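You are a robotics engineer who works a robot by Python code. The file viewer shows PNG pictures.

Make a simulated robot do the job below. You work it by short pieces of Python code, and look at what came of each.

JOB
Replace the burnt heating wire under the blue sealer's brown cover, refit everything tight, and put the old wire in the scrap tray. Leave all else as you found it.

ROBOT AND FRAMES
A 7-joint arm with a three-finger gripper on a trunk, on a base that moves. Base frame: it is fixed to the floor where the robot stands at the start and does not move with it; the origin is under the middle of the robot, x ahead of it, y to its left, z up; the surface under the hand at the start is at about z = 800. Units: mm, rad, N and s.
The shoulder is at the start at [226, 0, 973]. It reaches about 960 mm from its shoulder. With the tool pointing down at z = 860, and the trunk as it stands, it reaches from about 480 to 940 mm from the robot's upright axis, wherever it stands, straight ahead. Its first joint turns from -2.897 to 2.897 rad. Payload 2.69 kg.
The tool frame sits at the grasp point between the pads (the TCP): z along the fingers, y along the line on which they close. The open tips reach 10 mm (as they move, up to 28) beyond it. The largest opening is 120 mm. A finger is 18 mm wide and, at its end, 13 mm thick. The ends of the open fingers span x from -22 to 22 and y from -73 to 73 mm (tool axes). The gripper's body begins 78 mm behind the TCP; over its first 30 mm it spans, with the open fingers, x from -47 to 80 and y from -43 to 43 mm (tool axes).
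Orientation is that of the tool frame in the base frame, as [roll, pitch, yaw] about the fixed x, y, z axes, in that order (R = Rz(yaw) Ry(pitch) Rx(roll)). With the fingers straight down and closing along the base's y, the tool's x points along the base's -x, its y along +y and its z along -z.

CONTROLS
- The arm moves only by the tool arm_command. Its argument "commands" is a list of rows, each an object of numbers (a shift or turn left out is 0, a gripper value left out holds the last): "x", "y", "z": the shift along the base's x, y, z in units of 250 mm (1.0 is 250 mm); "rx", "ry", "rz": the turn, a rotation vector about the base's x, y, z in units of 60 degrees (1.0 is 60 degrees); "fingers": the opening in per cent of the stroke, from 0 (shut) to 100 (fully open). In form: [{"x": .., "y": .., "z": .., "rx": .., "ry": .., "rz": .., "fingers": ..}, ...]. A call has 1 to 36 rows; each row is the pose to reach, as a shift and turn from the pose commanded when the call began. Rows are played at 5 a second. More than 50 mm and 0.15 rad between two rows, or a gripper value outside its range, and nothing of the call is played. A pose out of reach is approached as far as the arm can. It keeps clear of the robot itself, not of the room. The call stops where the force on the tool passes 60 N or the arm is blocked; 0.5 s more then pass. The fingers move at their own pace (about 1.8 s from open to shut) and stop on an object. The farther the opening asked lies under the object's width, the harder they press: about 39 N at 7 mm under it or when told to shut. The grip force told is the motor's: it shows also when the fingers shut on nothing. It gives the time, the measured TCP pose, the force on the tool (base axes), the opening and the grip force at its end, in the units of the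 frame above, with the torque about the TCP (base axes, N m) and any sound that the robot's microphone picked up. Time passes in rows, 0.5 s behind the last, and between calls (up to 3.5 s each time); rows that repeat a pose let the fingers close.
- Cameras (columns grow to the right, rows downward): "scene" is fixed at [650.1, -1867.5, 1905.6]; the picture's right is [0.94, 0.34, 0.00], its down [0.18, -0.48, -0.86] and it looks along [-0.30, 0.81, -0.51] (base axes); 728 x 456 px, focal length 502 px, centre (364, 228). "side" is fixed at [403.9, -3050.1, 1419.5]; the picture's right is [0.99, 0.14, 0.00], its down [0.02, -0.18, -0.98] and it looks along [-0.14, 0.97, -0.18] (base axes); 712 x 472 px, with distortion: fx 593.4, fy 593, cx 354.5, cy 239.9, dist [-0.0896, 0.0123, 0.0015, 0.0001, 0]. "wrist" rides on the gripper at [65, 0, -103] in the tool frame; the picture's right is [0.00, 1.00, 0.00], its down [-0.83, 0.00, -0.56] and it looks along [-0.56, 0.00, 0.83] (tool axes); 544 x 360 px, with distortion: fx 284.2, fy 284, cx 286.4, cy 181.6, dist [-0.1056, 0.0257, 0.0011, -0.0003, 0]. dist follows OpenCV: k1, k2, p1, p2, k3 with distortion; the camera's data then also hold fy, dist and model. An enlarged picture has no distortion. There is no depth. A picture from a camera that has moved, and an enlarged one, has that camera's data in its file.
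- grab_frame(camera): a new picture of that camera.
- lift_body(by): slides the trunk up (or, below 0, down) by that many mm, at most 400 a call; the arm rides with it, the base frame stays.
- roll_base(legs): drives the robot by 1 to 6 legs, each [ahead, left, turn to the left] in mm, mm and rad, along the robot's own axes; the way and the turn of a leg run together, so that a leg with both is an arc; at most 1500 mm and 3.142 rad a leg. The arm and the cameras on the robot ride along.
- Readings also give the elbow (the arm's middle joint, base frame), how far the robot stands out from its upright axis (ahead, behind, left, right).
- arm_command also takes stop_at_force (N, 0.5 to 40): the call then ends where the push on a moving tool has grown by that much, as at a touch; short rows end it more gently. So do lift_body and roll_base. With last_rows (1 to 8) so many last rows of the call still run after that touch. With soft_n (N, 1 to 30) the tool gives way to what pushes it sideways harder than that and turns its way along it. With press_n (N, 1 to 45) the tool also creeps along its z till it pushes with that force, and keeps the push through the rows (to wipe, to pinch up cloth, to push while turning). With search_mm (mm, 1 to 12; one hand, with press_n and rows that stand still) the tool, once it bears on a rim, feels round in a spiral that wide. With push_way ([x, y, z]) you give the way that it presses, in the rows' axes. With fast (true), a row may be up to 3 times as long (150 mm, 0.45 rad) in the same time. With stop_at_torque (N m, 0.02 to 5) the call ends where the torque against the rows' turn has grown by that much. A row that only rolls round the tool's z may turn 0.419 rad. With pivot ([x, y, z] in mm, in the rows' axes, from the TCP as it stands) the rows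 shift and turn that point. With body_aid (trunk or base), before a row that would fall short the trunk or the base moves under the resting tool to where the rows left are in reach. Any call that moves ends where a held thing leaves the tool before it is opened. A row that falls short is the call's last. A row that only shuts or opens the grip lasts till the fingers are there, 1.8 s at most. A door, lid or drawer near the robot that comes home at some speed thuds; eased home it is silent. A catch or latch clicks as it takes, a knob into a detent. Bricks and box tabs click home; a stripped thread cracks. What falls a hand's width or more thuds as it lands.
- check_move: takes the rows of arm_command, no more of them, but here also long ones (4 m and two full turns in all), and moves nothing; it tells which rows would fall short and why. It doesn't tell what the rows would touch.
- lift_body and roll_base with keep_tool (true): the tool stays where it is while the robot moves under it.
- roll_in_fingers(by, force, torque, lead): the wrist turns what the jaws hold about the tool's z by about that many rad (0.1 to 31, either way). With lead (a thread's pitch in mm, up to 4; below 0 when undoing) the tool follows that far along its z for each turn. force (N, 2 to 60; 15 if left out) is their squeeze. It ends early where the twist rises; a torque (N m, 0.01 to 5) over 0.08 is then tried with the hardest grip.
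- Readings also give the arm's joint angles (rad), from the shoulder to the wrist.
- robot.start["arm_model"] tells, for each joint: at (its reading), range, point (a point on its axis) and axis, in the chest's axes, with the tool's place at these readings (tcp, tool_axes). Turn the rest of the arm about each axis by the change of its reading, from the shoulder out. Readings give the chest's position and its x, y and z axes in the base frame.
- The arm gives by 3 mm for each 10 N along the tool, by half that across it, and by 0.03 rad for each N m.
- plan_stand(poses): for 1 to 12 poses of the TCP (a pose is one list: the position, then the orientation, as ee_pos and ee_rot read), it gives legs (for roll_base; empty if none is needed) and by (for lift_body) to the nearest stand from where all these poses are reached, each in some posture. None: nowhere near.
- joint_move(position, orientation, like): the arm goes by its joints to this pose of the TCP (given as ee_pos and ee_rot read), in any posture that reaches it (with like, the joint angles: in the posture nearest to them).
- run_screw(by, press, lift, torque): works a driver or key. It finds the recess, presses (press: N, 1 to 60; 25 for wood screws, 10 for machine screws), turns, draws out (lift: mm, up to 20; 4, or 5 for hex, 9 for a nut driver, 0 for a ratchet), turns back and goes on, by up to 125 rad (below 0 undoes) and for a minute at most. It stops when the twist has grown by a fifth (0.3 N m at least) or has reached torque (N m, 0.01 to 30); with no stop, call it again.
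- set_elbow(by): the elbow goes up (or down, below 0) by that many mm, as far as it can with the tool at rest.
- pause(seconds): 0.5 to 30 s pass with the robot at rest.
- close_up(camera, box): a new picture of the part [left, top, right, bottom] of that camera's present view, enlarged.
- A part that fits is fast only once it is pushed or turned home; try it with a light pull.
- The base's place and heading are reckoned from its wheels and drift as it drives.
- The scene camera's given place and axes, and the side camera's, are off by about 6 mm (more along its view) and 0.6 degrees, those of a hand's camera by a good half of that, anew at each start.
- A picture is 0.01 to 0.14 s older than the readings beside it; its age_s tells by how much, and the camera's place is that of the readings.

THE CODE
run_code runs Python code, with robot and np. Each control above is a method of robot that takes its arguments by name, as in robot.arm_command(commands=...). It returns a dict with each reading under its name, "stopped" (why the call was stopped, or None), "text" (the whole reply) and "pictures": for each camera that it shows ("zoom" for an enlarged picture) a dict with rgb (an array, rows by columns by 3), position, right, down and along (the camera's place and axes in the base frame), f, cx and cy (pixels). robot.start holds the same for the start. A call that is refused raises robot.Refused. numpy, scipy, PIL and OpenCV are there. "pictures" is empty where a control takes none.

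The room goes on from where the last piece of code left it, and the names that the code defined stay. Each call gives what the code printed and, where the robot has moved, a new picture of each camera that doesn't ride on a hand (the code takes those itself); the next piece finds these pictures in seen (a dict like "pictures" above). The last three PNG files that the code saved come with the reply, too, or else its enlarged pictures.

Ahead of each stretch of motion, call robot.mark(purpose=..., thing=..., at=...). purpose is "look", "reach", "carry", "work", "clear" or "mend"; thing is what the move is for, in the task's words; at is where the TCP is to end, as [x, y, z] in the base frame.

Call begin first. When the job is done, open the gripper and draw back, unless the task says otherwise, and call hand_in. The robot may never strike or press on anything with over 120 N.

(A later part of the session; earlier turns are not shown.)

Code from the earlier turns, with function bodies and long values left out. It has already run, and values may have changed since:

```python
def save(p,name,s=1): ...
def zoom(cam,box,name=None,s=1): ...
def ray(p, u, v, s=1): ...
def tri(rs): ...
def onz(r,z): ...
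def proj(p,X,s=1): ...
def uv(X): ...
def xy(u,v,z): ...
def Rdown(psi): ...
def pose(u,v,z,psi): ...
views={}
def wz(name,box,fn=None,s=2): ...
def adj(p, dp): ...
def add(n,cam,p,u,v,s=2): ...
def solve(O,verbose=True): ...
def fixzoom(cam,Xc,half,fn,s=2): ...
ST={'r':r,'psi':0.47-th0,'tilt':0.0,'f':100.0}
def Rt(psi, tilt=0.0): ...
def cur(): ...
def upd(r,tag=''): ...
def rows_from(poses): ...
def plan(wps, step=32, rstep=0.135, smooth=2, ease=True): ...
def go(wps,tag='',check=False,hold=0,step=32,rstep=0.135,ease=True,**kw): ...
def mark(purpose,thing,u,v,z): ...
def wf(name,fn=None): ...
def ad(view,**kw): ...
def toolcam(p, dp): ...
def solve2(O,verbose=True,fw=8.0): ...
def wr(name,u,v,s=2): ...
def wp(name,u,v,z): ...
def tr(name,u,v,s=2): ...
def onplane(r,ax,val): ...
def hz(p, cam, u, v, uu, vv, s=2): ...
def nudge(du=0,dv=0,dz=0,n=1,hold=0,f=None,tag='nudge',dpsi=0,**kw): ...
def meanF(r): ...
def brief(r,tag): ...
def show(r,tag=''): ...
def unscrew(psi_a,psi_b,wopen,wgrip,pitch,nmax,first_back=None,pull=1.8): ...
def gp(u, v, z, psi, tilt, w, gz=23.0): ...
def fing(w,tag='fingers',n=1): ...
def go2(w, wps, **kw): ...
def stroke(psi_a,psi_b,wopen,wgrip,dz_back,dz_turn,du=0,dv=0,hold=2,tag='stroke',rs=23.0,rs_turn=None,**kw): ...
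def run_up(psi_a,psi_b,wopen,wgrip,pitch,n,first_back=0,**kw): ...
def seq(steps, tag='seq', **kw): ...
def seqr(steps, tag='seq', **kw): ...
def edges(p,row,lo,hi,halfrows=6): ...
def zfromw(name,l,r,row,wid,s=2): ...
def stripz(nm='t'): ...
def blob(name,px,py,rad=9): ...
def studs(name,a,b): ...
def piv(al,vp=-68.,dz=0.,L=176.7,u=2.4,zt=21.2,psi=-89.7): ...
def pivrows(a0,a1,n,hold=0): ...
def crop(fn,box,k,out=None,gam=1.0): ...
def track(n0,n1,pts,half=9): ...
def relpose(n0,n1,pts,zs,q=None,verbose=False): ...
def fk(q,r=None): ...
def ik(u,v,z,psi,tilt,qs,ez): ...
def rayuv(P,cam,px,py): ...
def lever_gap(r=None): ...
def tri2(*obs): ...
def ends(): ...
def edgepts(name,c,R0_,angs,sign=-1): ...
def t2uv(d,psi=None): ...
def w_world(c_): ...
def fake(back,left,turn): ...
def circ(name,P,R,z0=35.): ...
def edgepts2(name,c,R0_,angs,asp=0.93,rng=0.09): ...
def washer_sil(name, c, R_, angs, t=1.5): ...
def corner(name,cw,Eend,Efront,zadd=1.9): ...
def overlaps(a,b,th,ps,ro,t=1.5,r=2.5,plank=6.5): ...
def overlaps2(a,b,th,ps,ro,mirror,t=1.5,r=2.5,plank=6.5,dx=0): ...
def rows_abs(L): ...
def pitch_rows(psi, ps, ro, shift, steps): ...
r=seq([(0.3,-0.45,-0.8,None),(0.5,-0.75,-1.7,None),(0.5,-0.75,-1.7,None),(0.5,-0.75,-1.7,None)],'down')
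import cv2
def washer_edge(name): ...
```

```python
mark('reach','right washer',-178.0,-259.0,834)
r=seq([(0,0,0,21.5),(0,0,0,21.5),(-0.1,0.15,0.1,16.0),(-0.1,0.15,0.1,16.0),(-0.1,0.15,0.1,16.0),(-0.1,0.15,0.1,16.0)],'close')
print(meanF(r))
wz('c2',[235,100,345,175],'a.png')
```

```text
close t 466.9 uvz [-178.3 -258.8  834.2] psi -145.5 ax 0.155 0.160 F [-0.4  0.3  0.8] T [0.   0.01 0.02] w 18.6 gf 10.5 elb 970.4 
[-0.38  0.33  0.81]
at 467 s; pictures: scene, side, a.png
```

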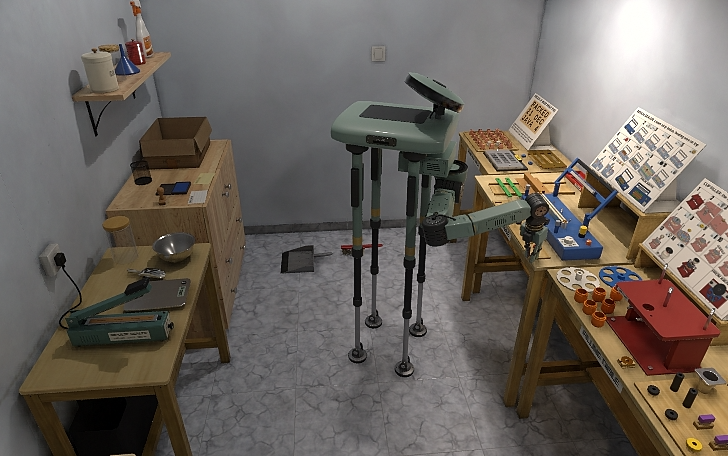

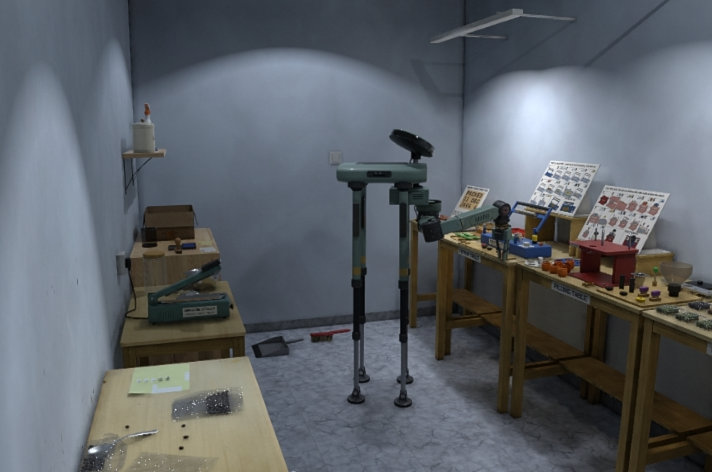

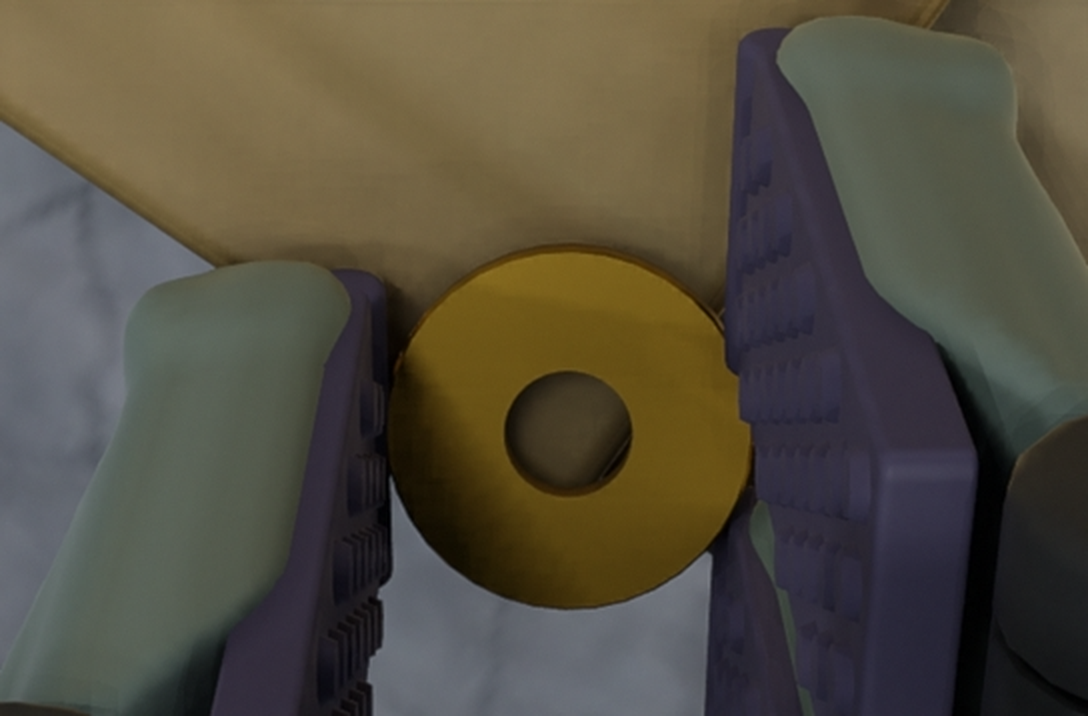

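```python
mark('carry','right washer',-1.5,-129.6,932)
r=seq([(0.8,0.6,2,None),(3,2,6,None),(9,6,13,None),(17,12,24,None)],'lift')
wz('c3',[235,100,345,175],'a.png')
```

```text
lift t 468.1 uvz [-160.  -247.1  858. ] psi -145.5 ax 0.155 0.160 F [-0.5 -0.5 -0.5] T [-0.03 -0.03 -0.03] w 18.6 gf 11.2 elb 985.9
at 468 s; pictures: scene, side, a.png
```

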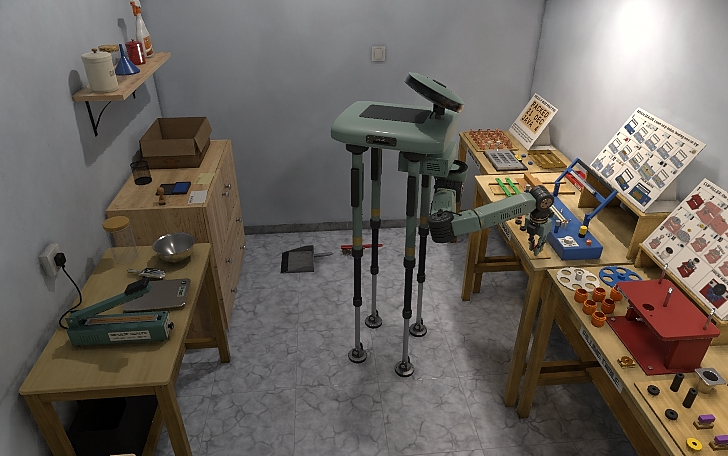

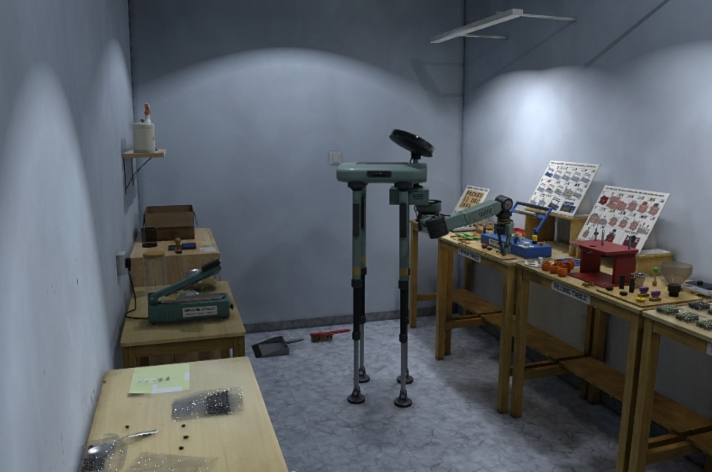

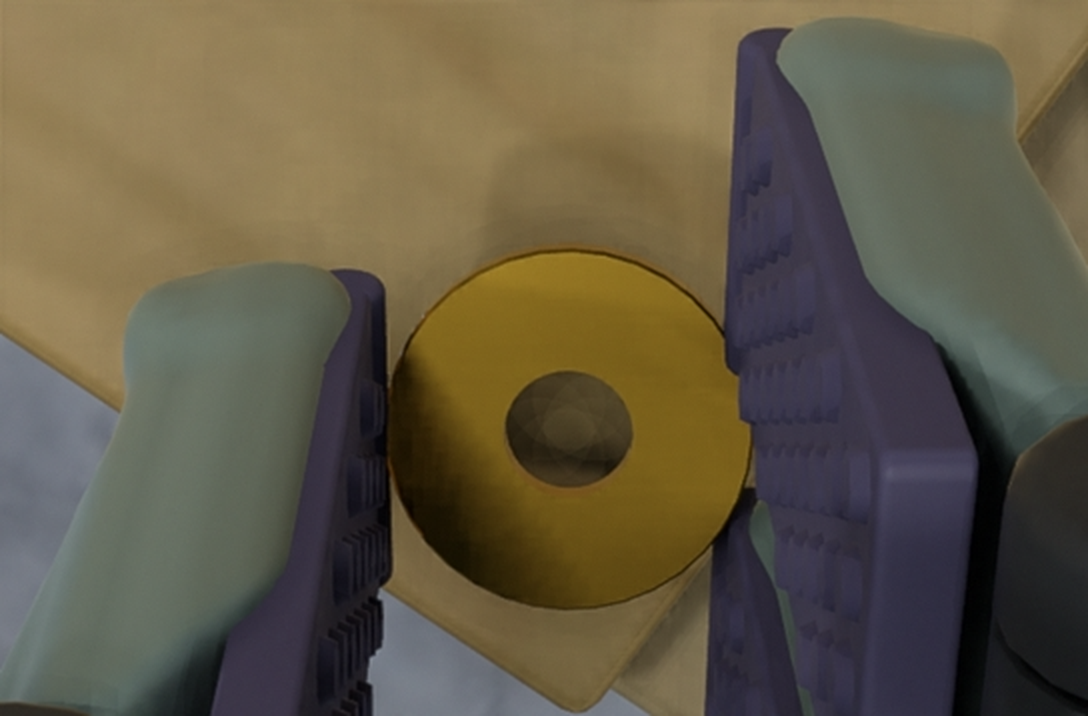

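```python
from scipy.interpolate import PchipInterpolator
def path_t(wps,n,tag='path',hold=0,widths=None,rots=None,**kw):
    p0=np.array(uv(cur()[0]),float)
    if len(p0)==2: p0=np.r_[p0,cur()[0][2]]
    P=np.array([p0]+[list(w) for w in wps],float)
    s=np.r_[0,np.cumsum(np.linalg.norm(np.diff(P,axis=0),axis=1))];s/=s[-1]
    f=PchipInterpolator(s,P)
    t=np.arange(1,n+1)/n;t=0.5*t+0.5*(1-np.cos(np.pi*t))/2
    Q=f(t)-p0
    steps=[(q[0],q[1],q[2],None) for q in Q];steps+=[steps[-1]]*hold
    print('max step',np.linalg.norm(np.diff(np.vstack([[0,0,0],Q]),axis=0),axis=1).max())
    return seq(steps,tag,**kw)
print(uv(cur()[0]))
mark('carry','right washer',-1.5,-129.6,933)
r=path_t([(-140,-232,908),(-105,-205,950),(-55,-168,963),(-16,-140,959),(-2.5,-130.4,946),(-1.5,-129.6,933)],11,'carry')
wz('d1',[235,100,345,175],'a.png')
fixzoom('side',xy(2.8,-126.3,900),24,'b.png')
fixzoom('scene',xy(2.8,-126.3,900),24,'c.png')
```

```text
[-159.97 -247.09  858.  ]
max step 30.799913463187877
carry t 470.7 uvz [  -1.7 -128.4  932.3] psi -145.5 ax 0.155 0.160 F [0.5 0.1 0. ] T [ 0.01 -0.04  0.  ] w 18.6 gf 11.0 elb 1069.7
at 471 s; pictures: scene, side, a.png, b.png, c.png
```

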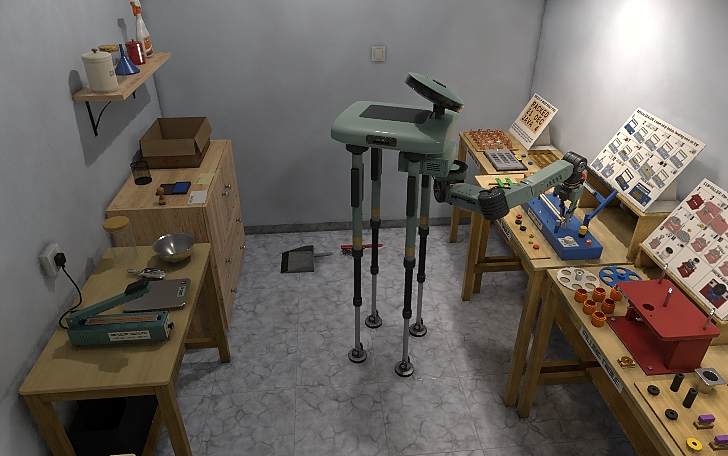

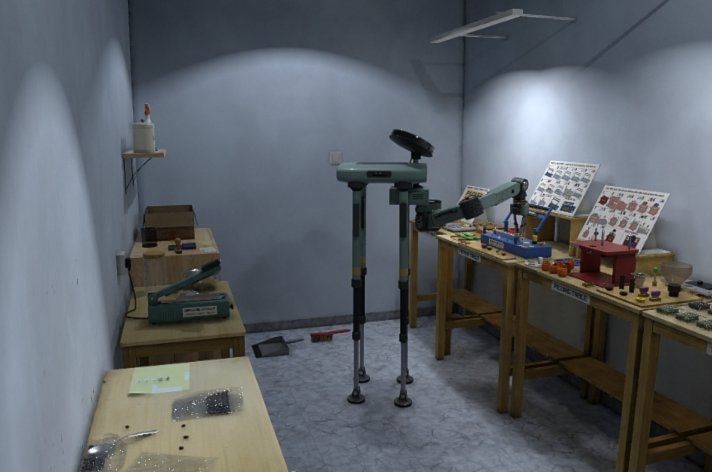

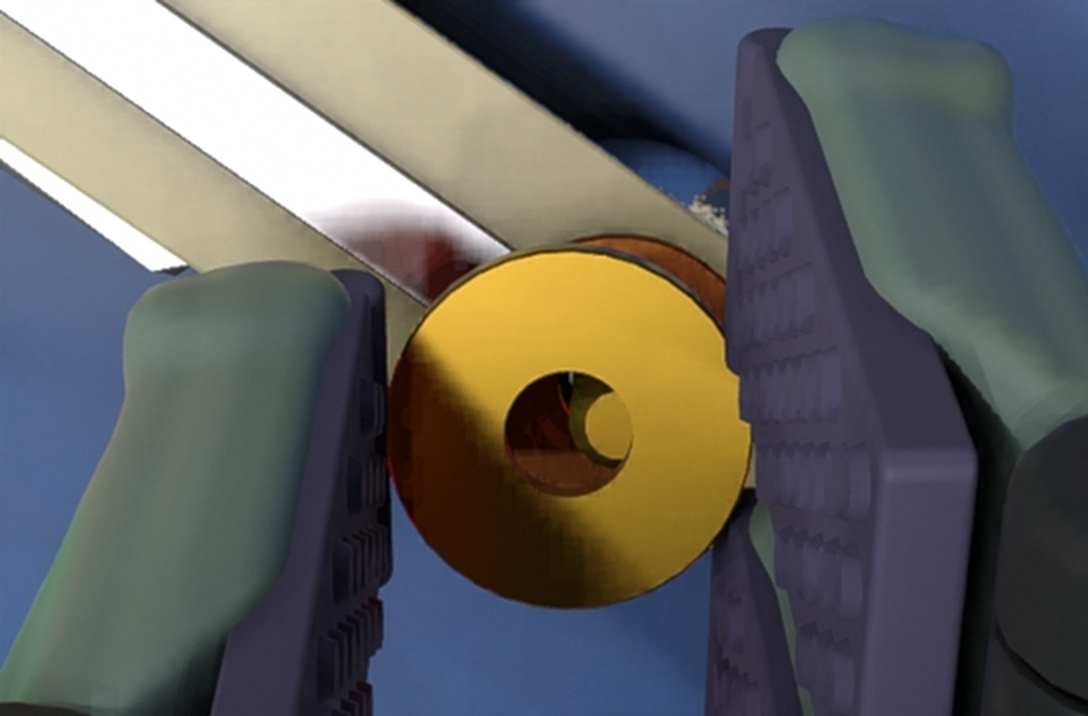

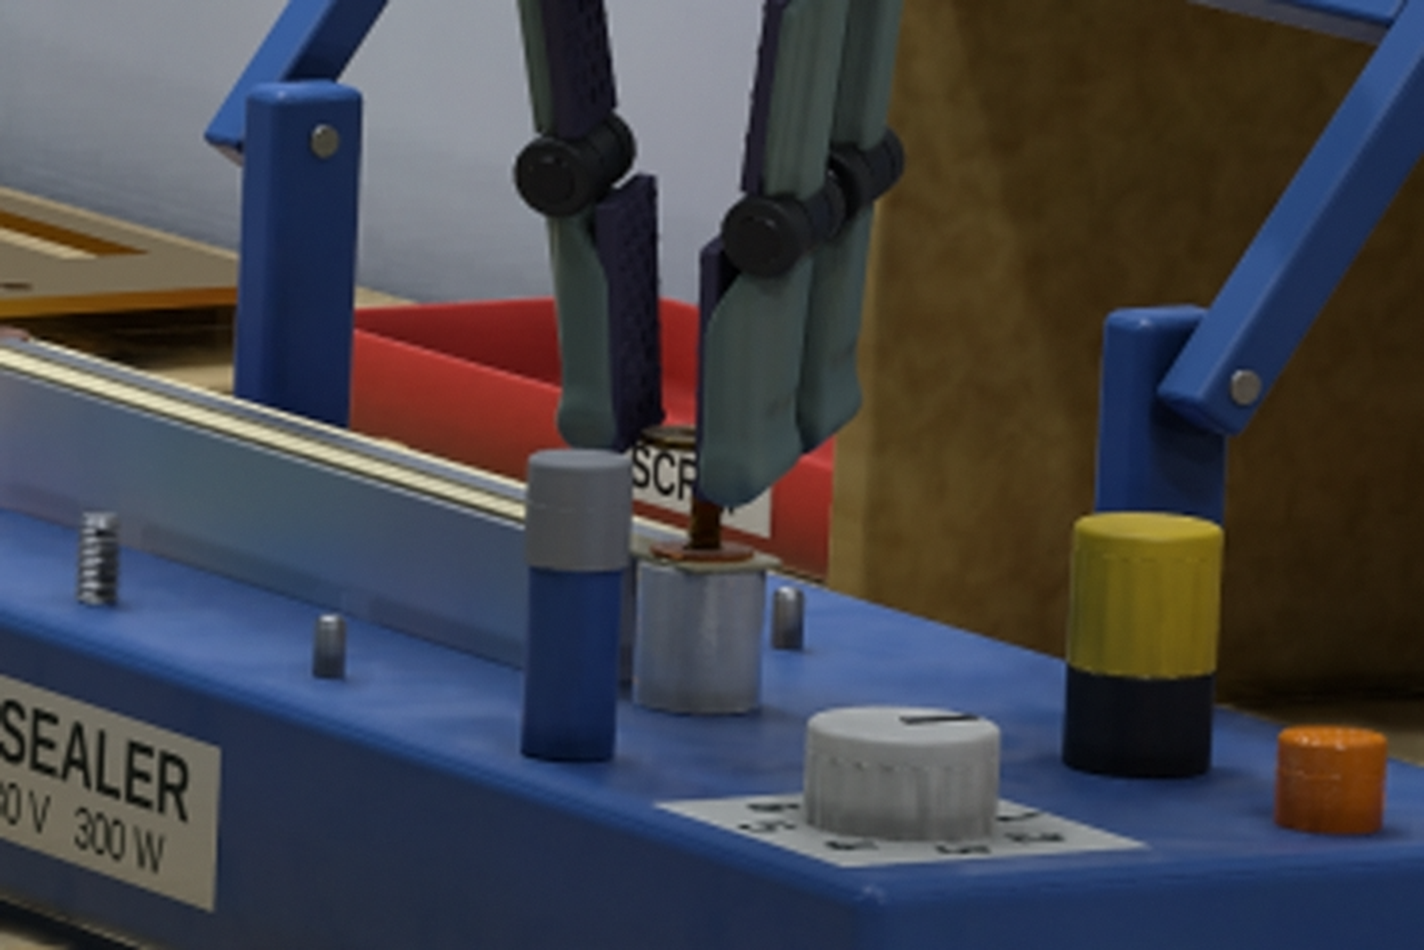

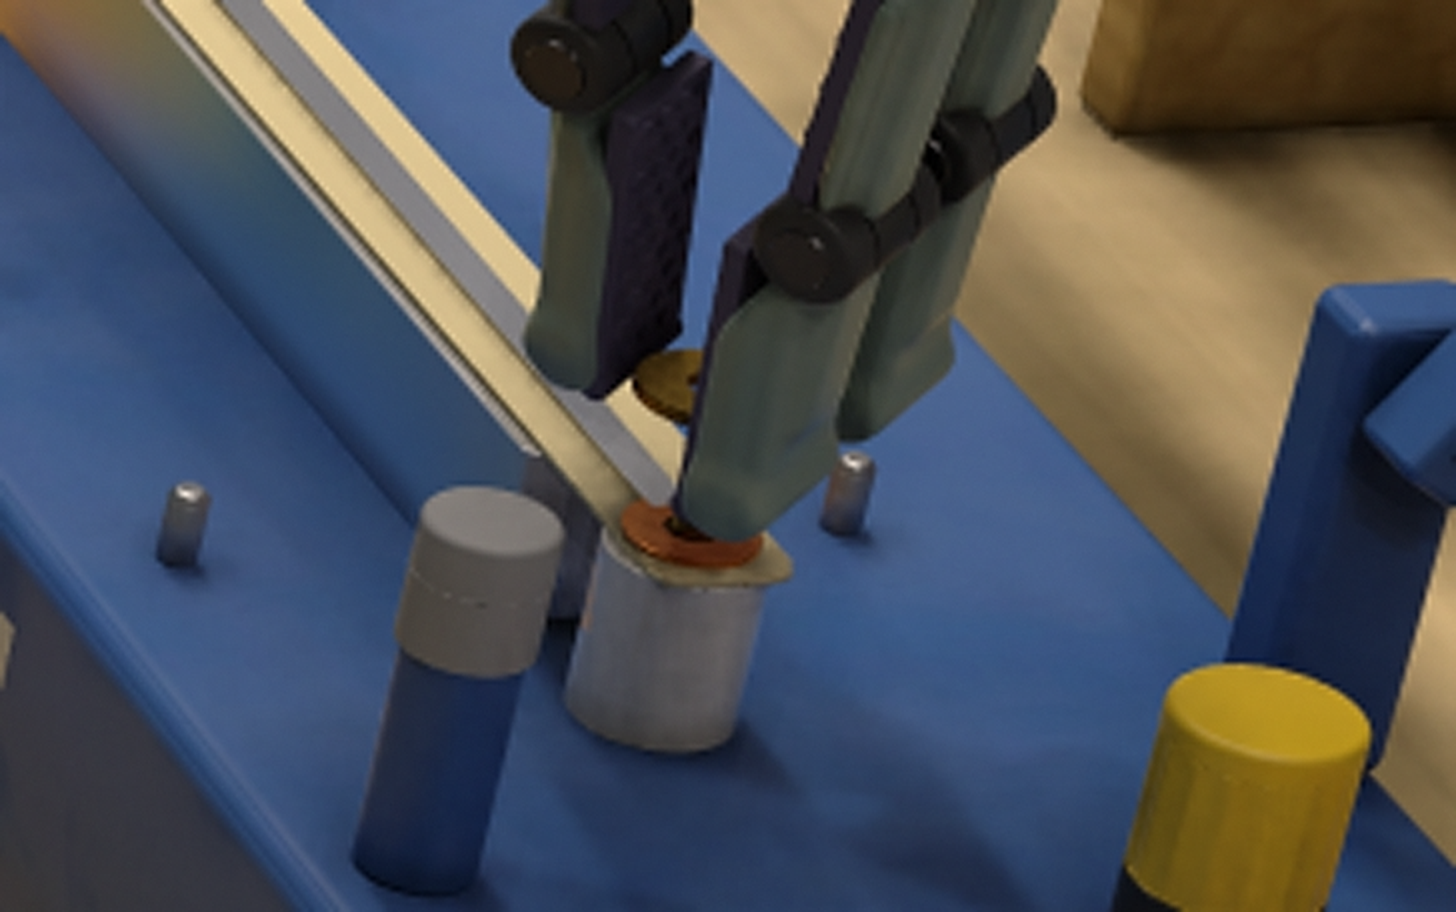

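```python
def washer_c(name,l=(388,430),rr=(752,430),c=(568.5,433)):
    a=np.array(wp(name,*l,900.));b=np.array(wp(name,*rr,900.));a2=np.array(wp(name,*l,910.));b2=np.array(wp(name,*rr,910.))
    d1=np.linalg.norm(a-b);d2=np.linalg.norm(a2-b2);z=900+10*(20-d1)/(d2-d1)
    return np.array(wp(name,*c,z))
W=washer_c('d1');print(W)
for z in (898.6,899.6,900.6): print(z,np.array(wp('d1',623,424,z)),np.array(wp('d1',623,424,z))-W)
crop('a.png',(480,340,680,520),5,'b.png',0.7)
```

```text
[   1.85 -126.29  902.41]
898.6 [   3.24 -128.96  898.6 ] [ 1.38 -2.67 -3.81]
899.6 [   3.44 -128.83  899.6 ] [ 1.58 -2.53 -2.81]
900.6 [   3.63 -128.69  900.6 ] [ 1.78 -2.4  -1.81]
at 471 s; pictures: b.png
```

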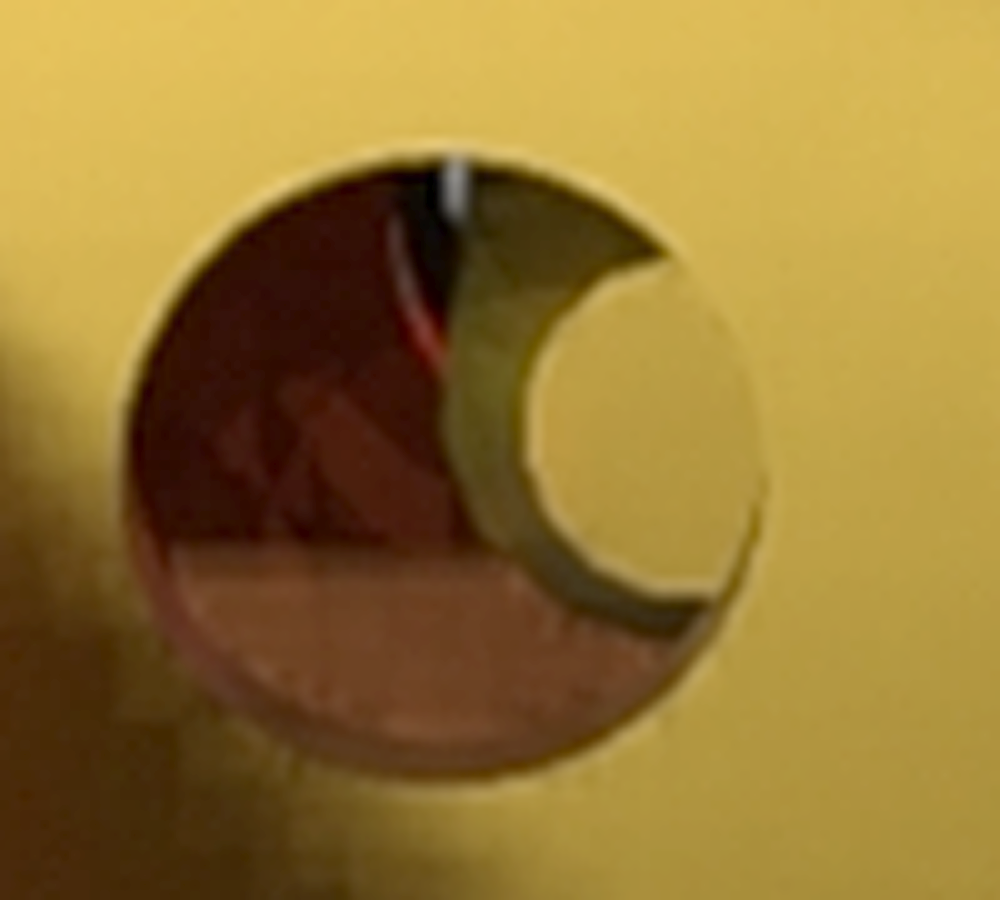

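```python
print(np.array(wp('d1',619.5,425.6,899.6))-np.array(wp('d1',568.5,433,909.5)))
r=seq([(0,-2.0,-2,None),(0,-3.2,-4.5,None),(0,-3.2,-6,None)],'align')
wz('d2',[235,100,345,175],'a.png')
crop('a.png',(480,340,680,520),5,'c.png',0.7)
fixzoom('side',xy(2.8,-126.3,900),24,'b.png')
```

```text
[-0.12 -3.29 -9.9 ]
align t 471.7 uvz [  -3.7 -130.5  925.9] psi -145.5 ax 0.154 0.158 F [-0.1 -0.5 -1.5] T [-0.01 -0.    0.04] w 18.6 gf 11.1 elb 1065.2
at 472 s; pictures: scene, side, a.png, c.png, b.png
```

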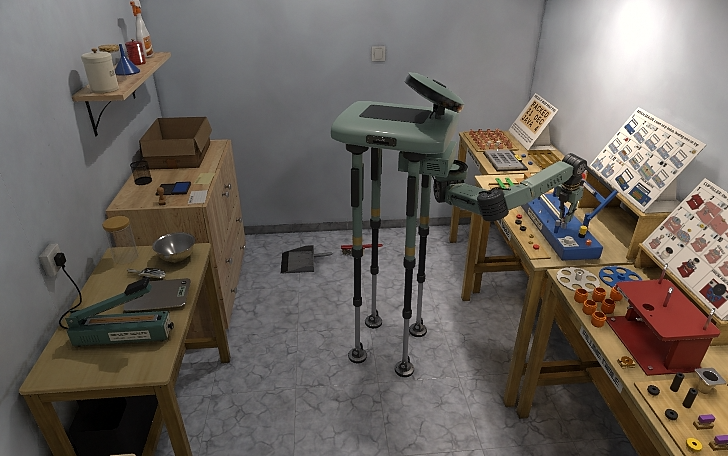

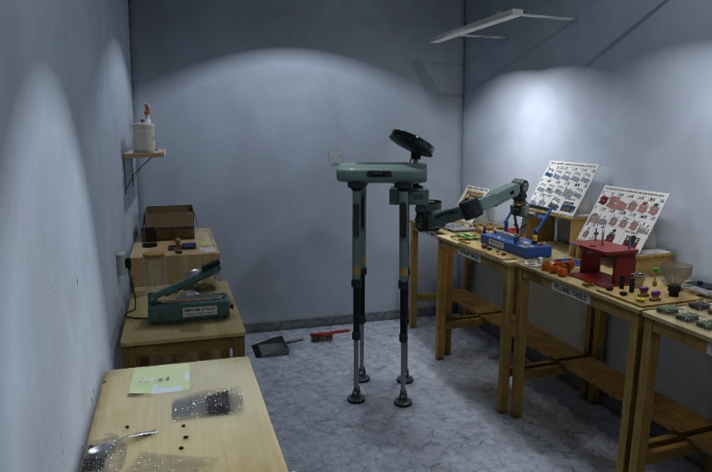

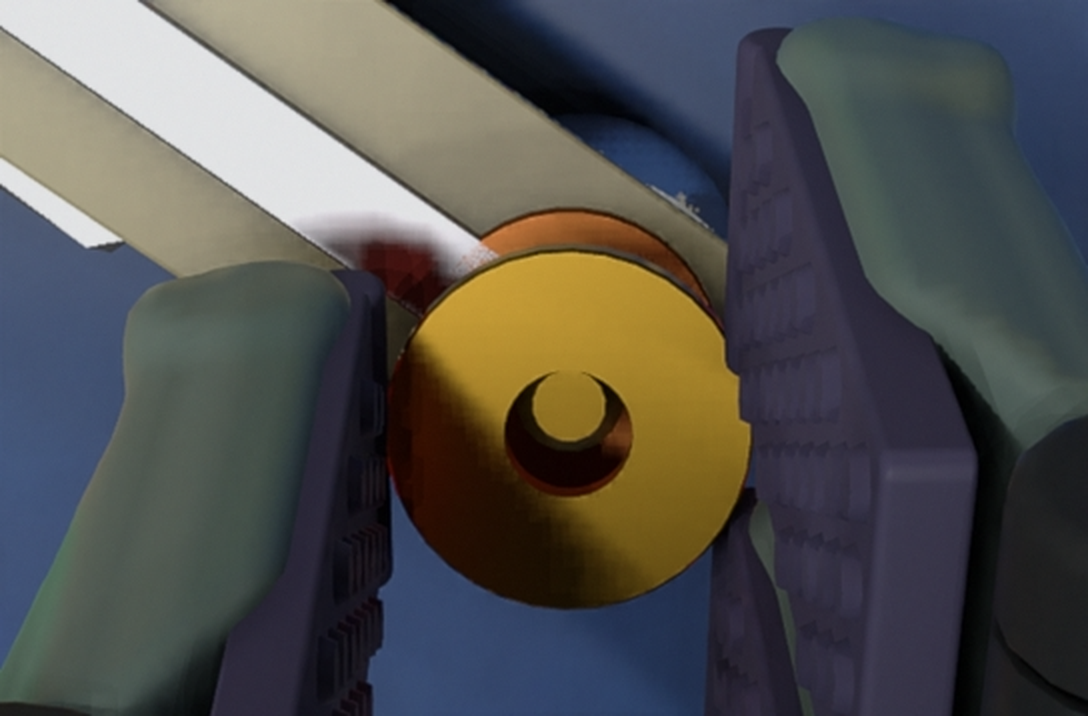

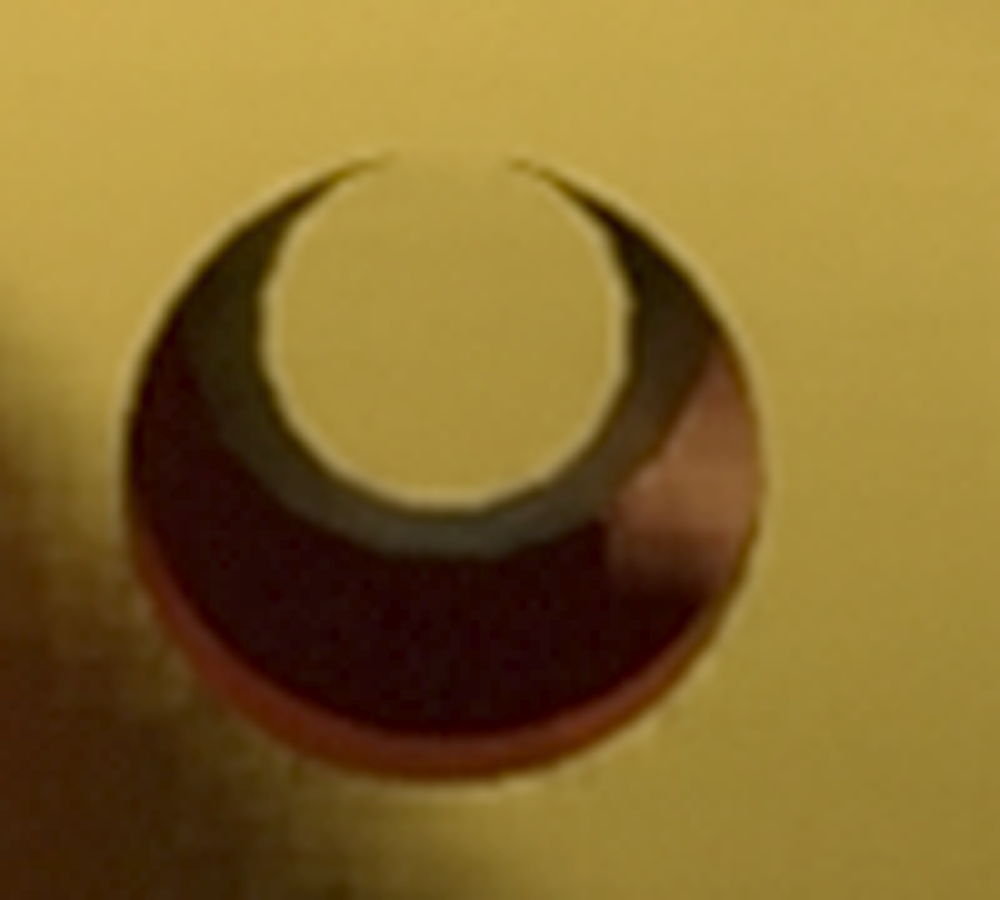

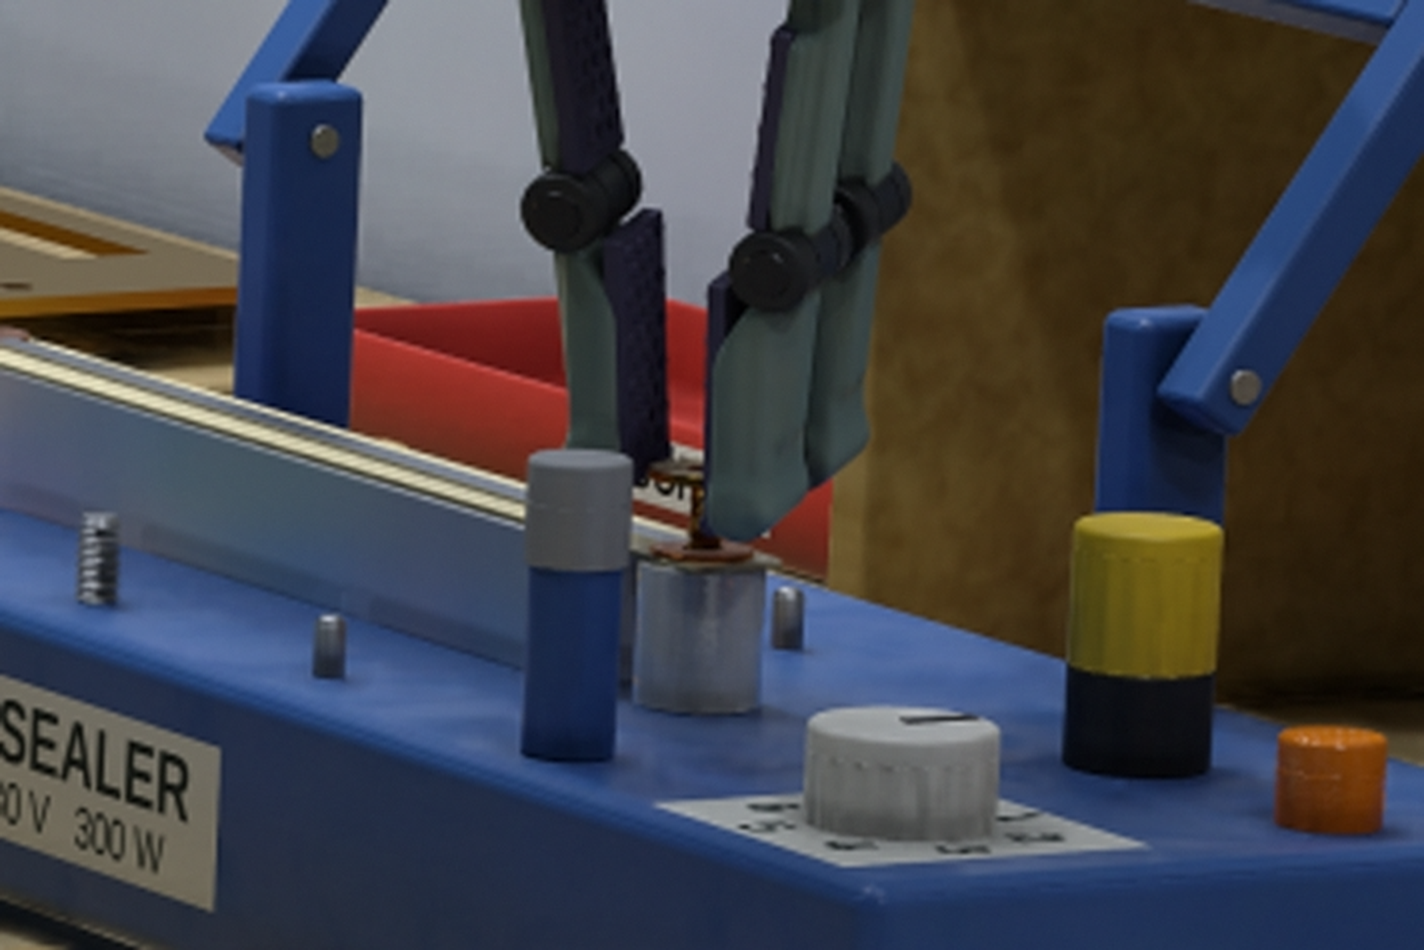

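```python
mark('carry','right washer',-3.2,-130.2,917)
r=seq([(0.5,0.35,-1.5,None),(0.5,0.35,-3,None),(0.5,0.35,-4.5,None),(0.5,0.35,-6.5,None),(0.5,0.35,-9,None)],'on',stop_at_force=4)
wz('d3',[235,100,345,175],'a.png')
fixzoom('side',xy(2.8,-126.3,900),24,'b.png')
```

```text
on t 473.1 uvz [  -2.3 -130.3  917. ] psi -145.5 ax 0.154 0.158 F [0.  0.5 0.3] T [ 0.    0.   -0.01] w 18.6 gf 11.0 elb 1062.4
at 473 s; pictures: scene, side, a.png, b.png
```

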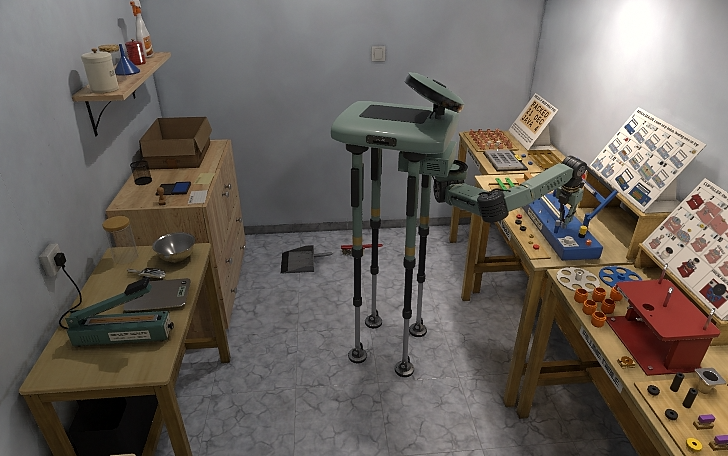

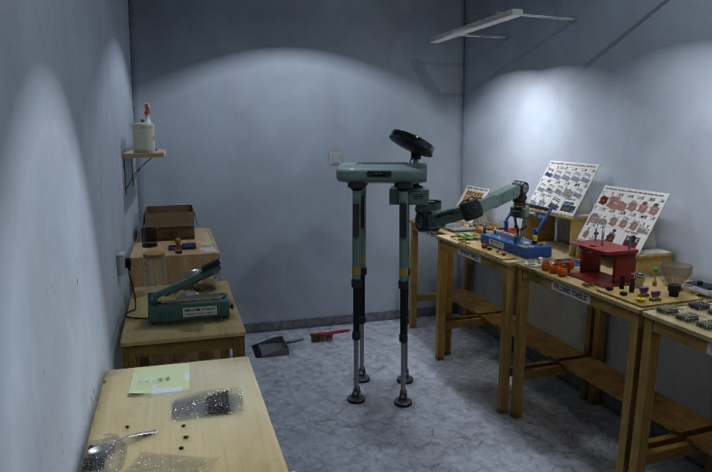

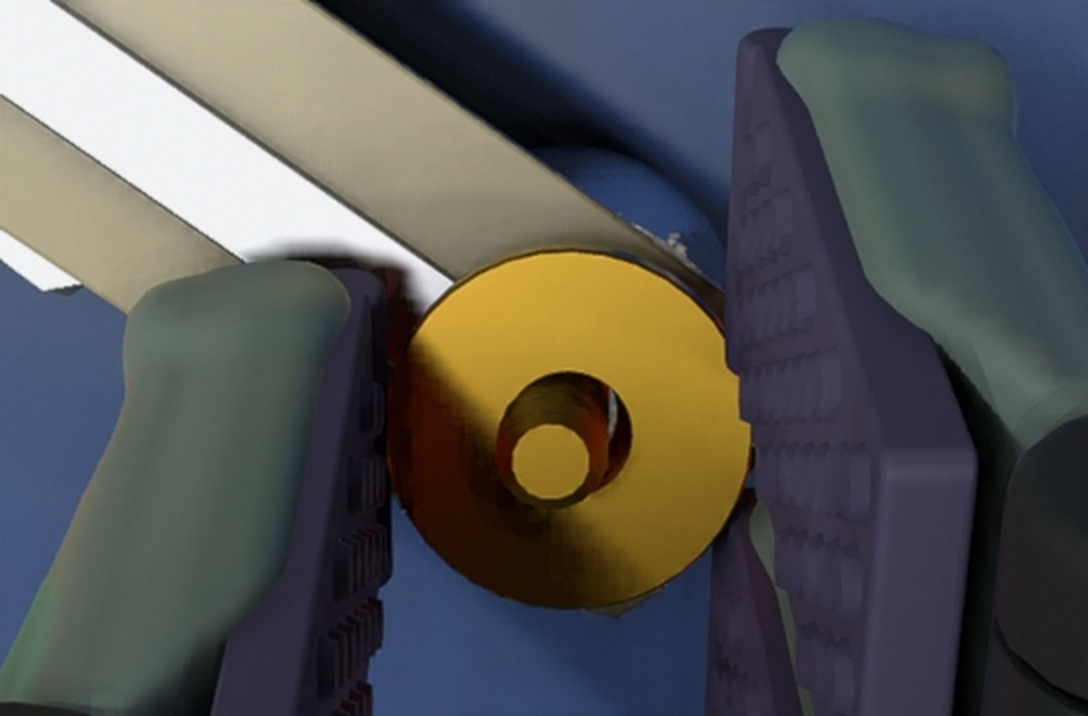

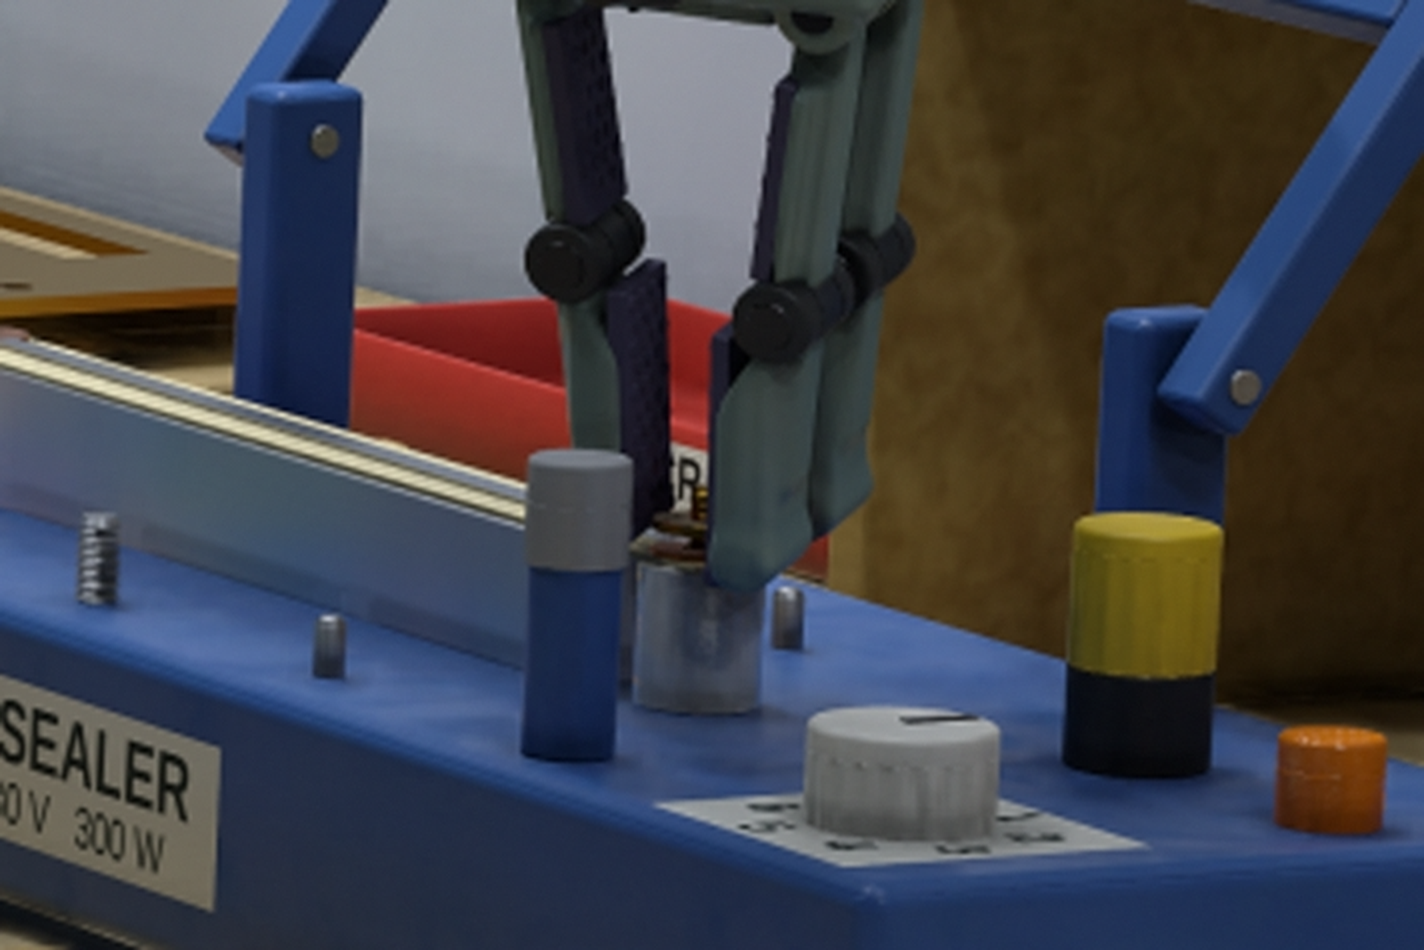

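```python
mark('clear','right washer',-2.3,-130.3,940)
r=seq([(0,0,0,25),(0,0,1.5,25),(0,0,10,27),(0,0,24,29)],'rel')
wz('d4',[200,75,380,195],'c.png')
ST['tilt']=np.radians(-12.6)
mark('reach','right red nut',-130,-193,866)
wps=[(-30,-143,962,-128,-7,31),(-85,-172,955,-95,-2,32),(-125,-191,905,-68,0,33),(-130,-193,866,-60,0,33)]
go(wps,check=True,rstep=0.12)
r=go(wps,'to nut',rstep=0.12)
wz('n1',[200,75,380,195],'a.png')
fixzoom('side',xy(2.8,-126.3,900),24,'b.png')
```

```text
rel t 474.8 uvz [  -3.1 -131.6  940.2] psi -145.5 ax 0.154 0.158 F [0.1 0.5 0.4] T [ 0.03  0.05 -0.04] w 28.9 gf 0.0 elb 1070.2 
15 every row is in reach
to nut t 478.3 uvz [-129.6 -194.   867.2] psi -59.8 ax -0.008 0.007 F [0.4 0.1 0.4] T [ 0.   -0.04  0.01] w 31.8 gf 0.0 elb 1053.4
at 478 s; pictures: scene, side, c.png, a.png, b.png
```

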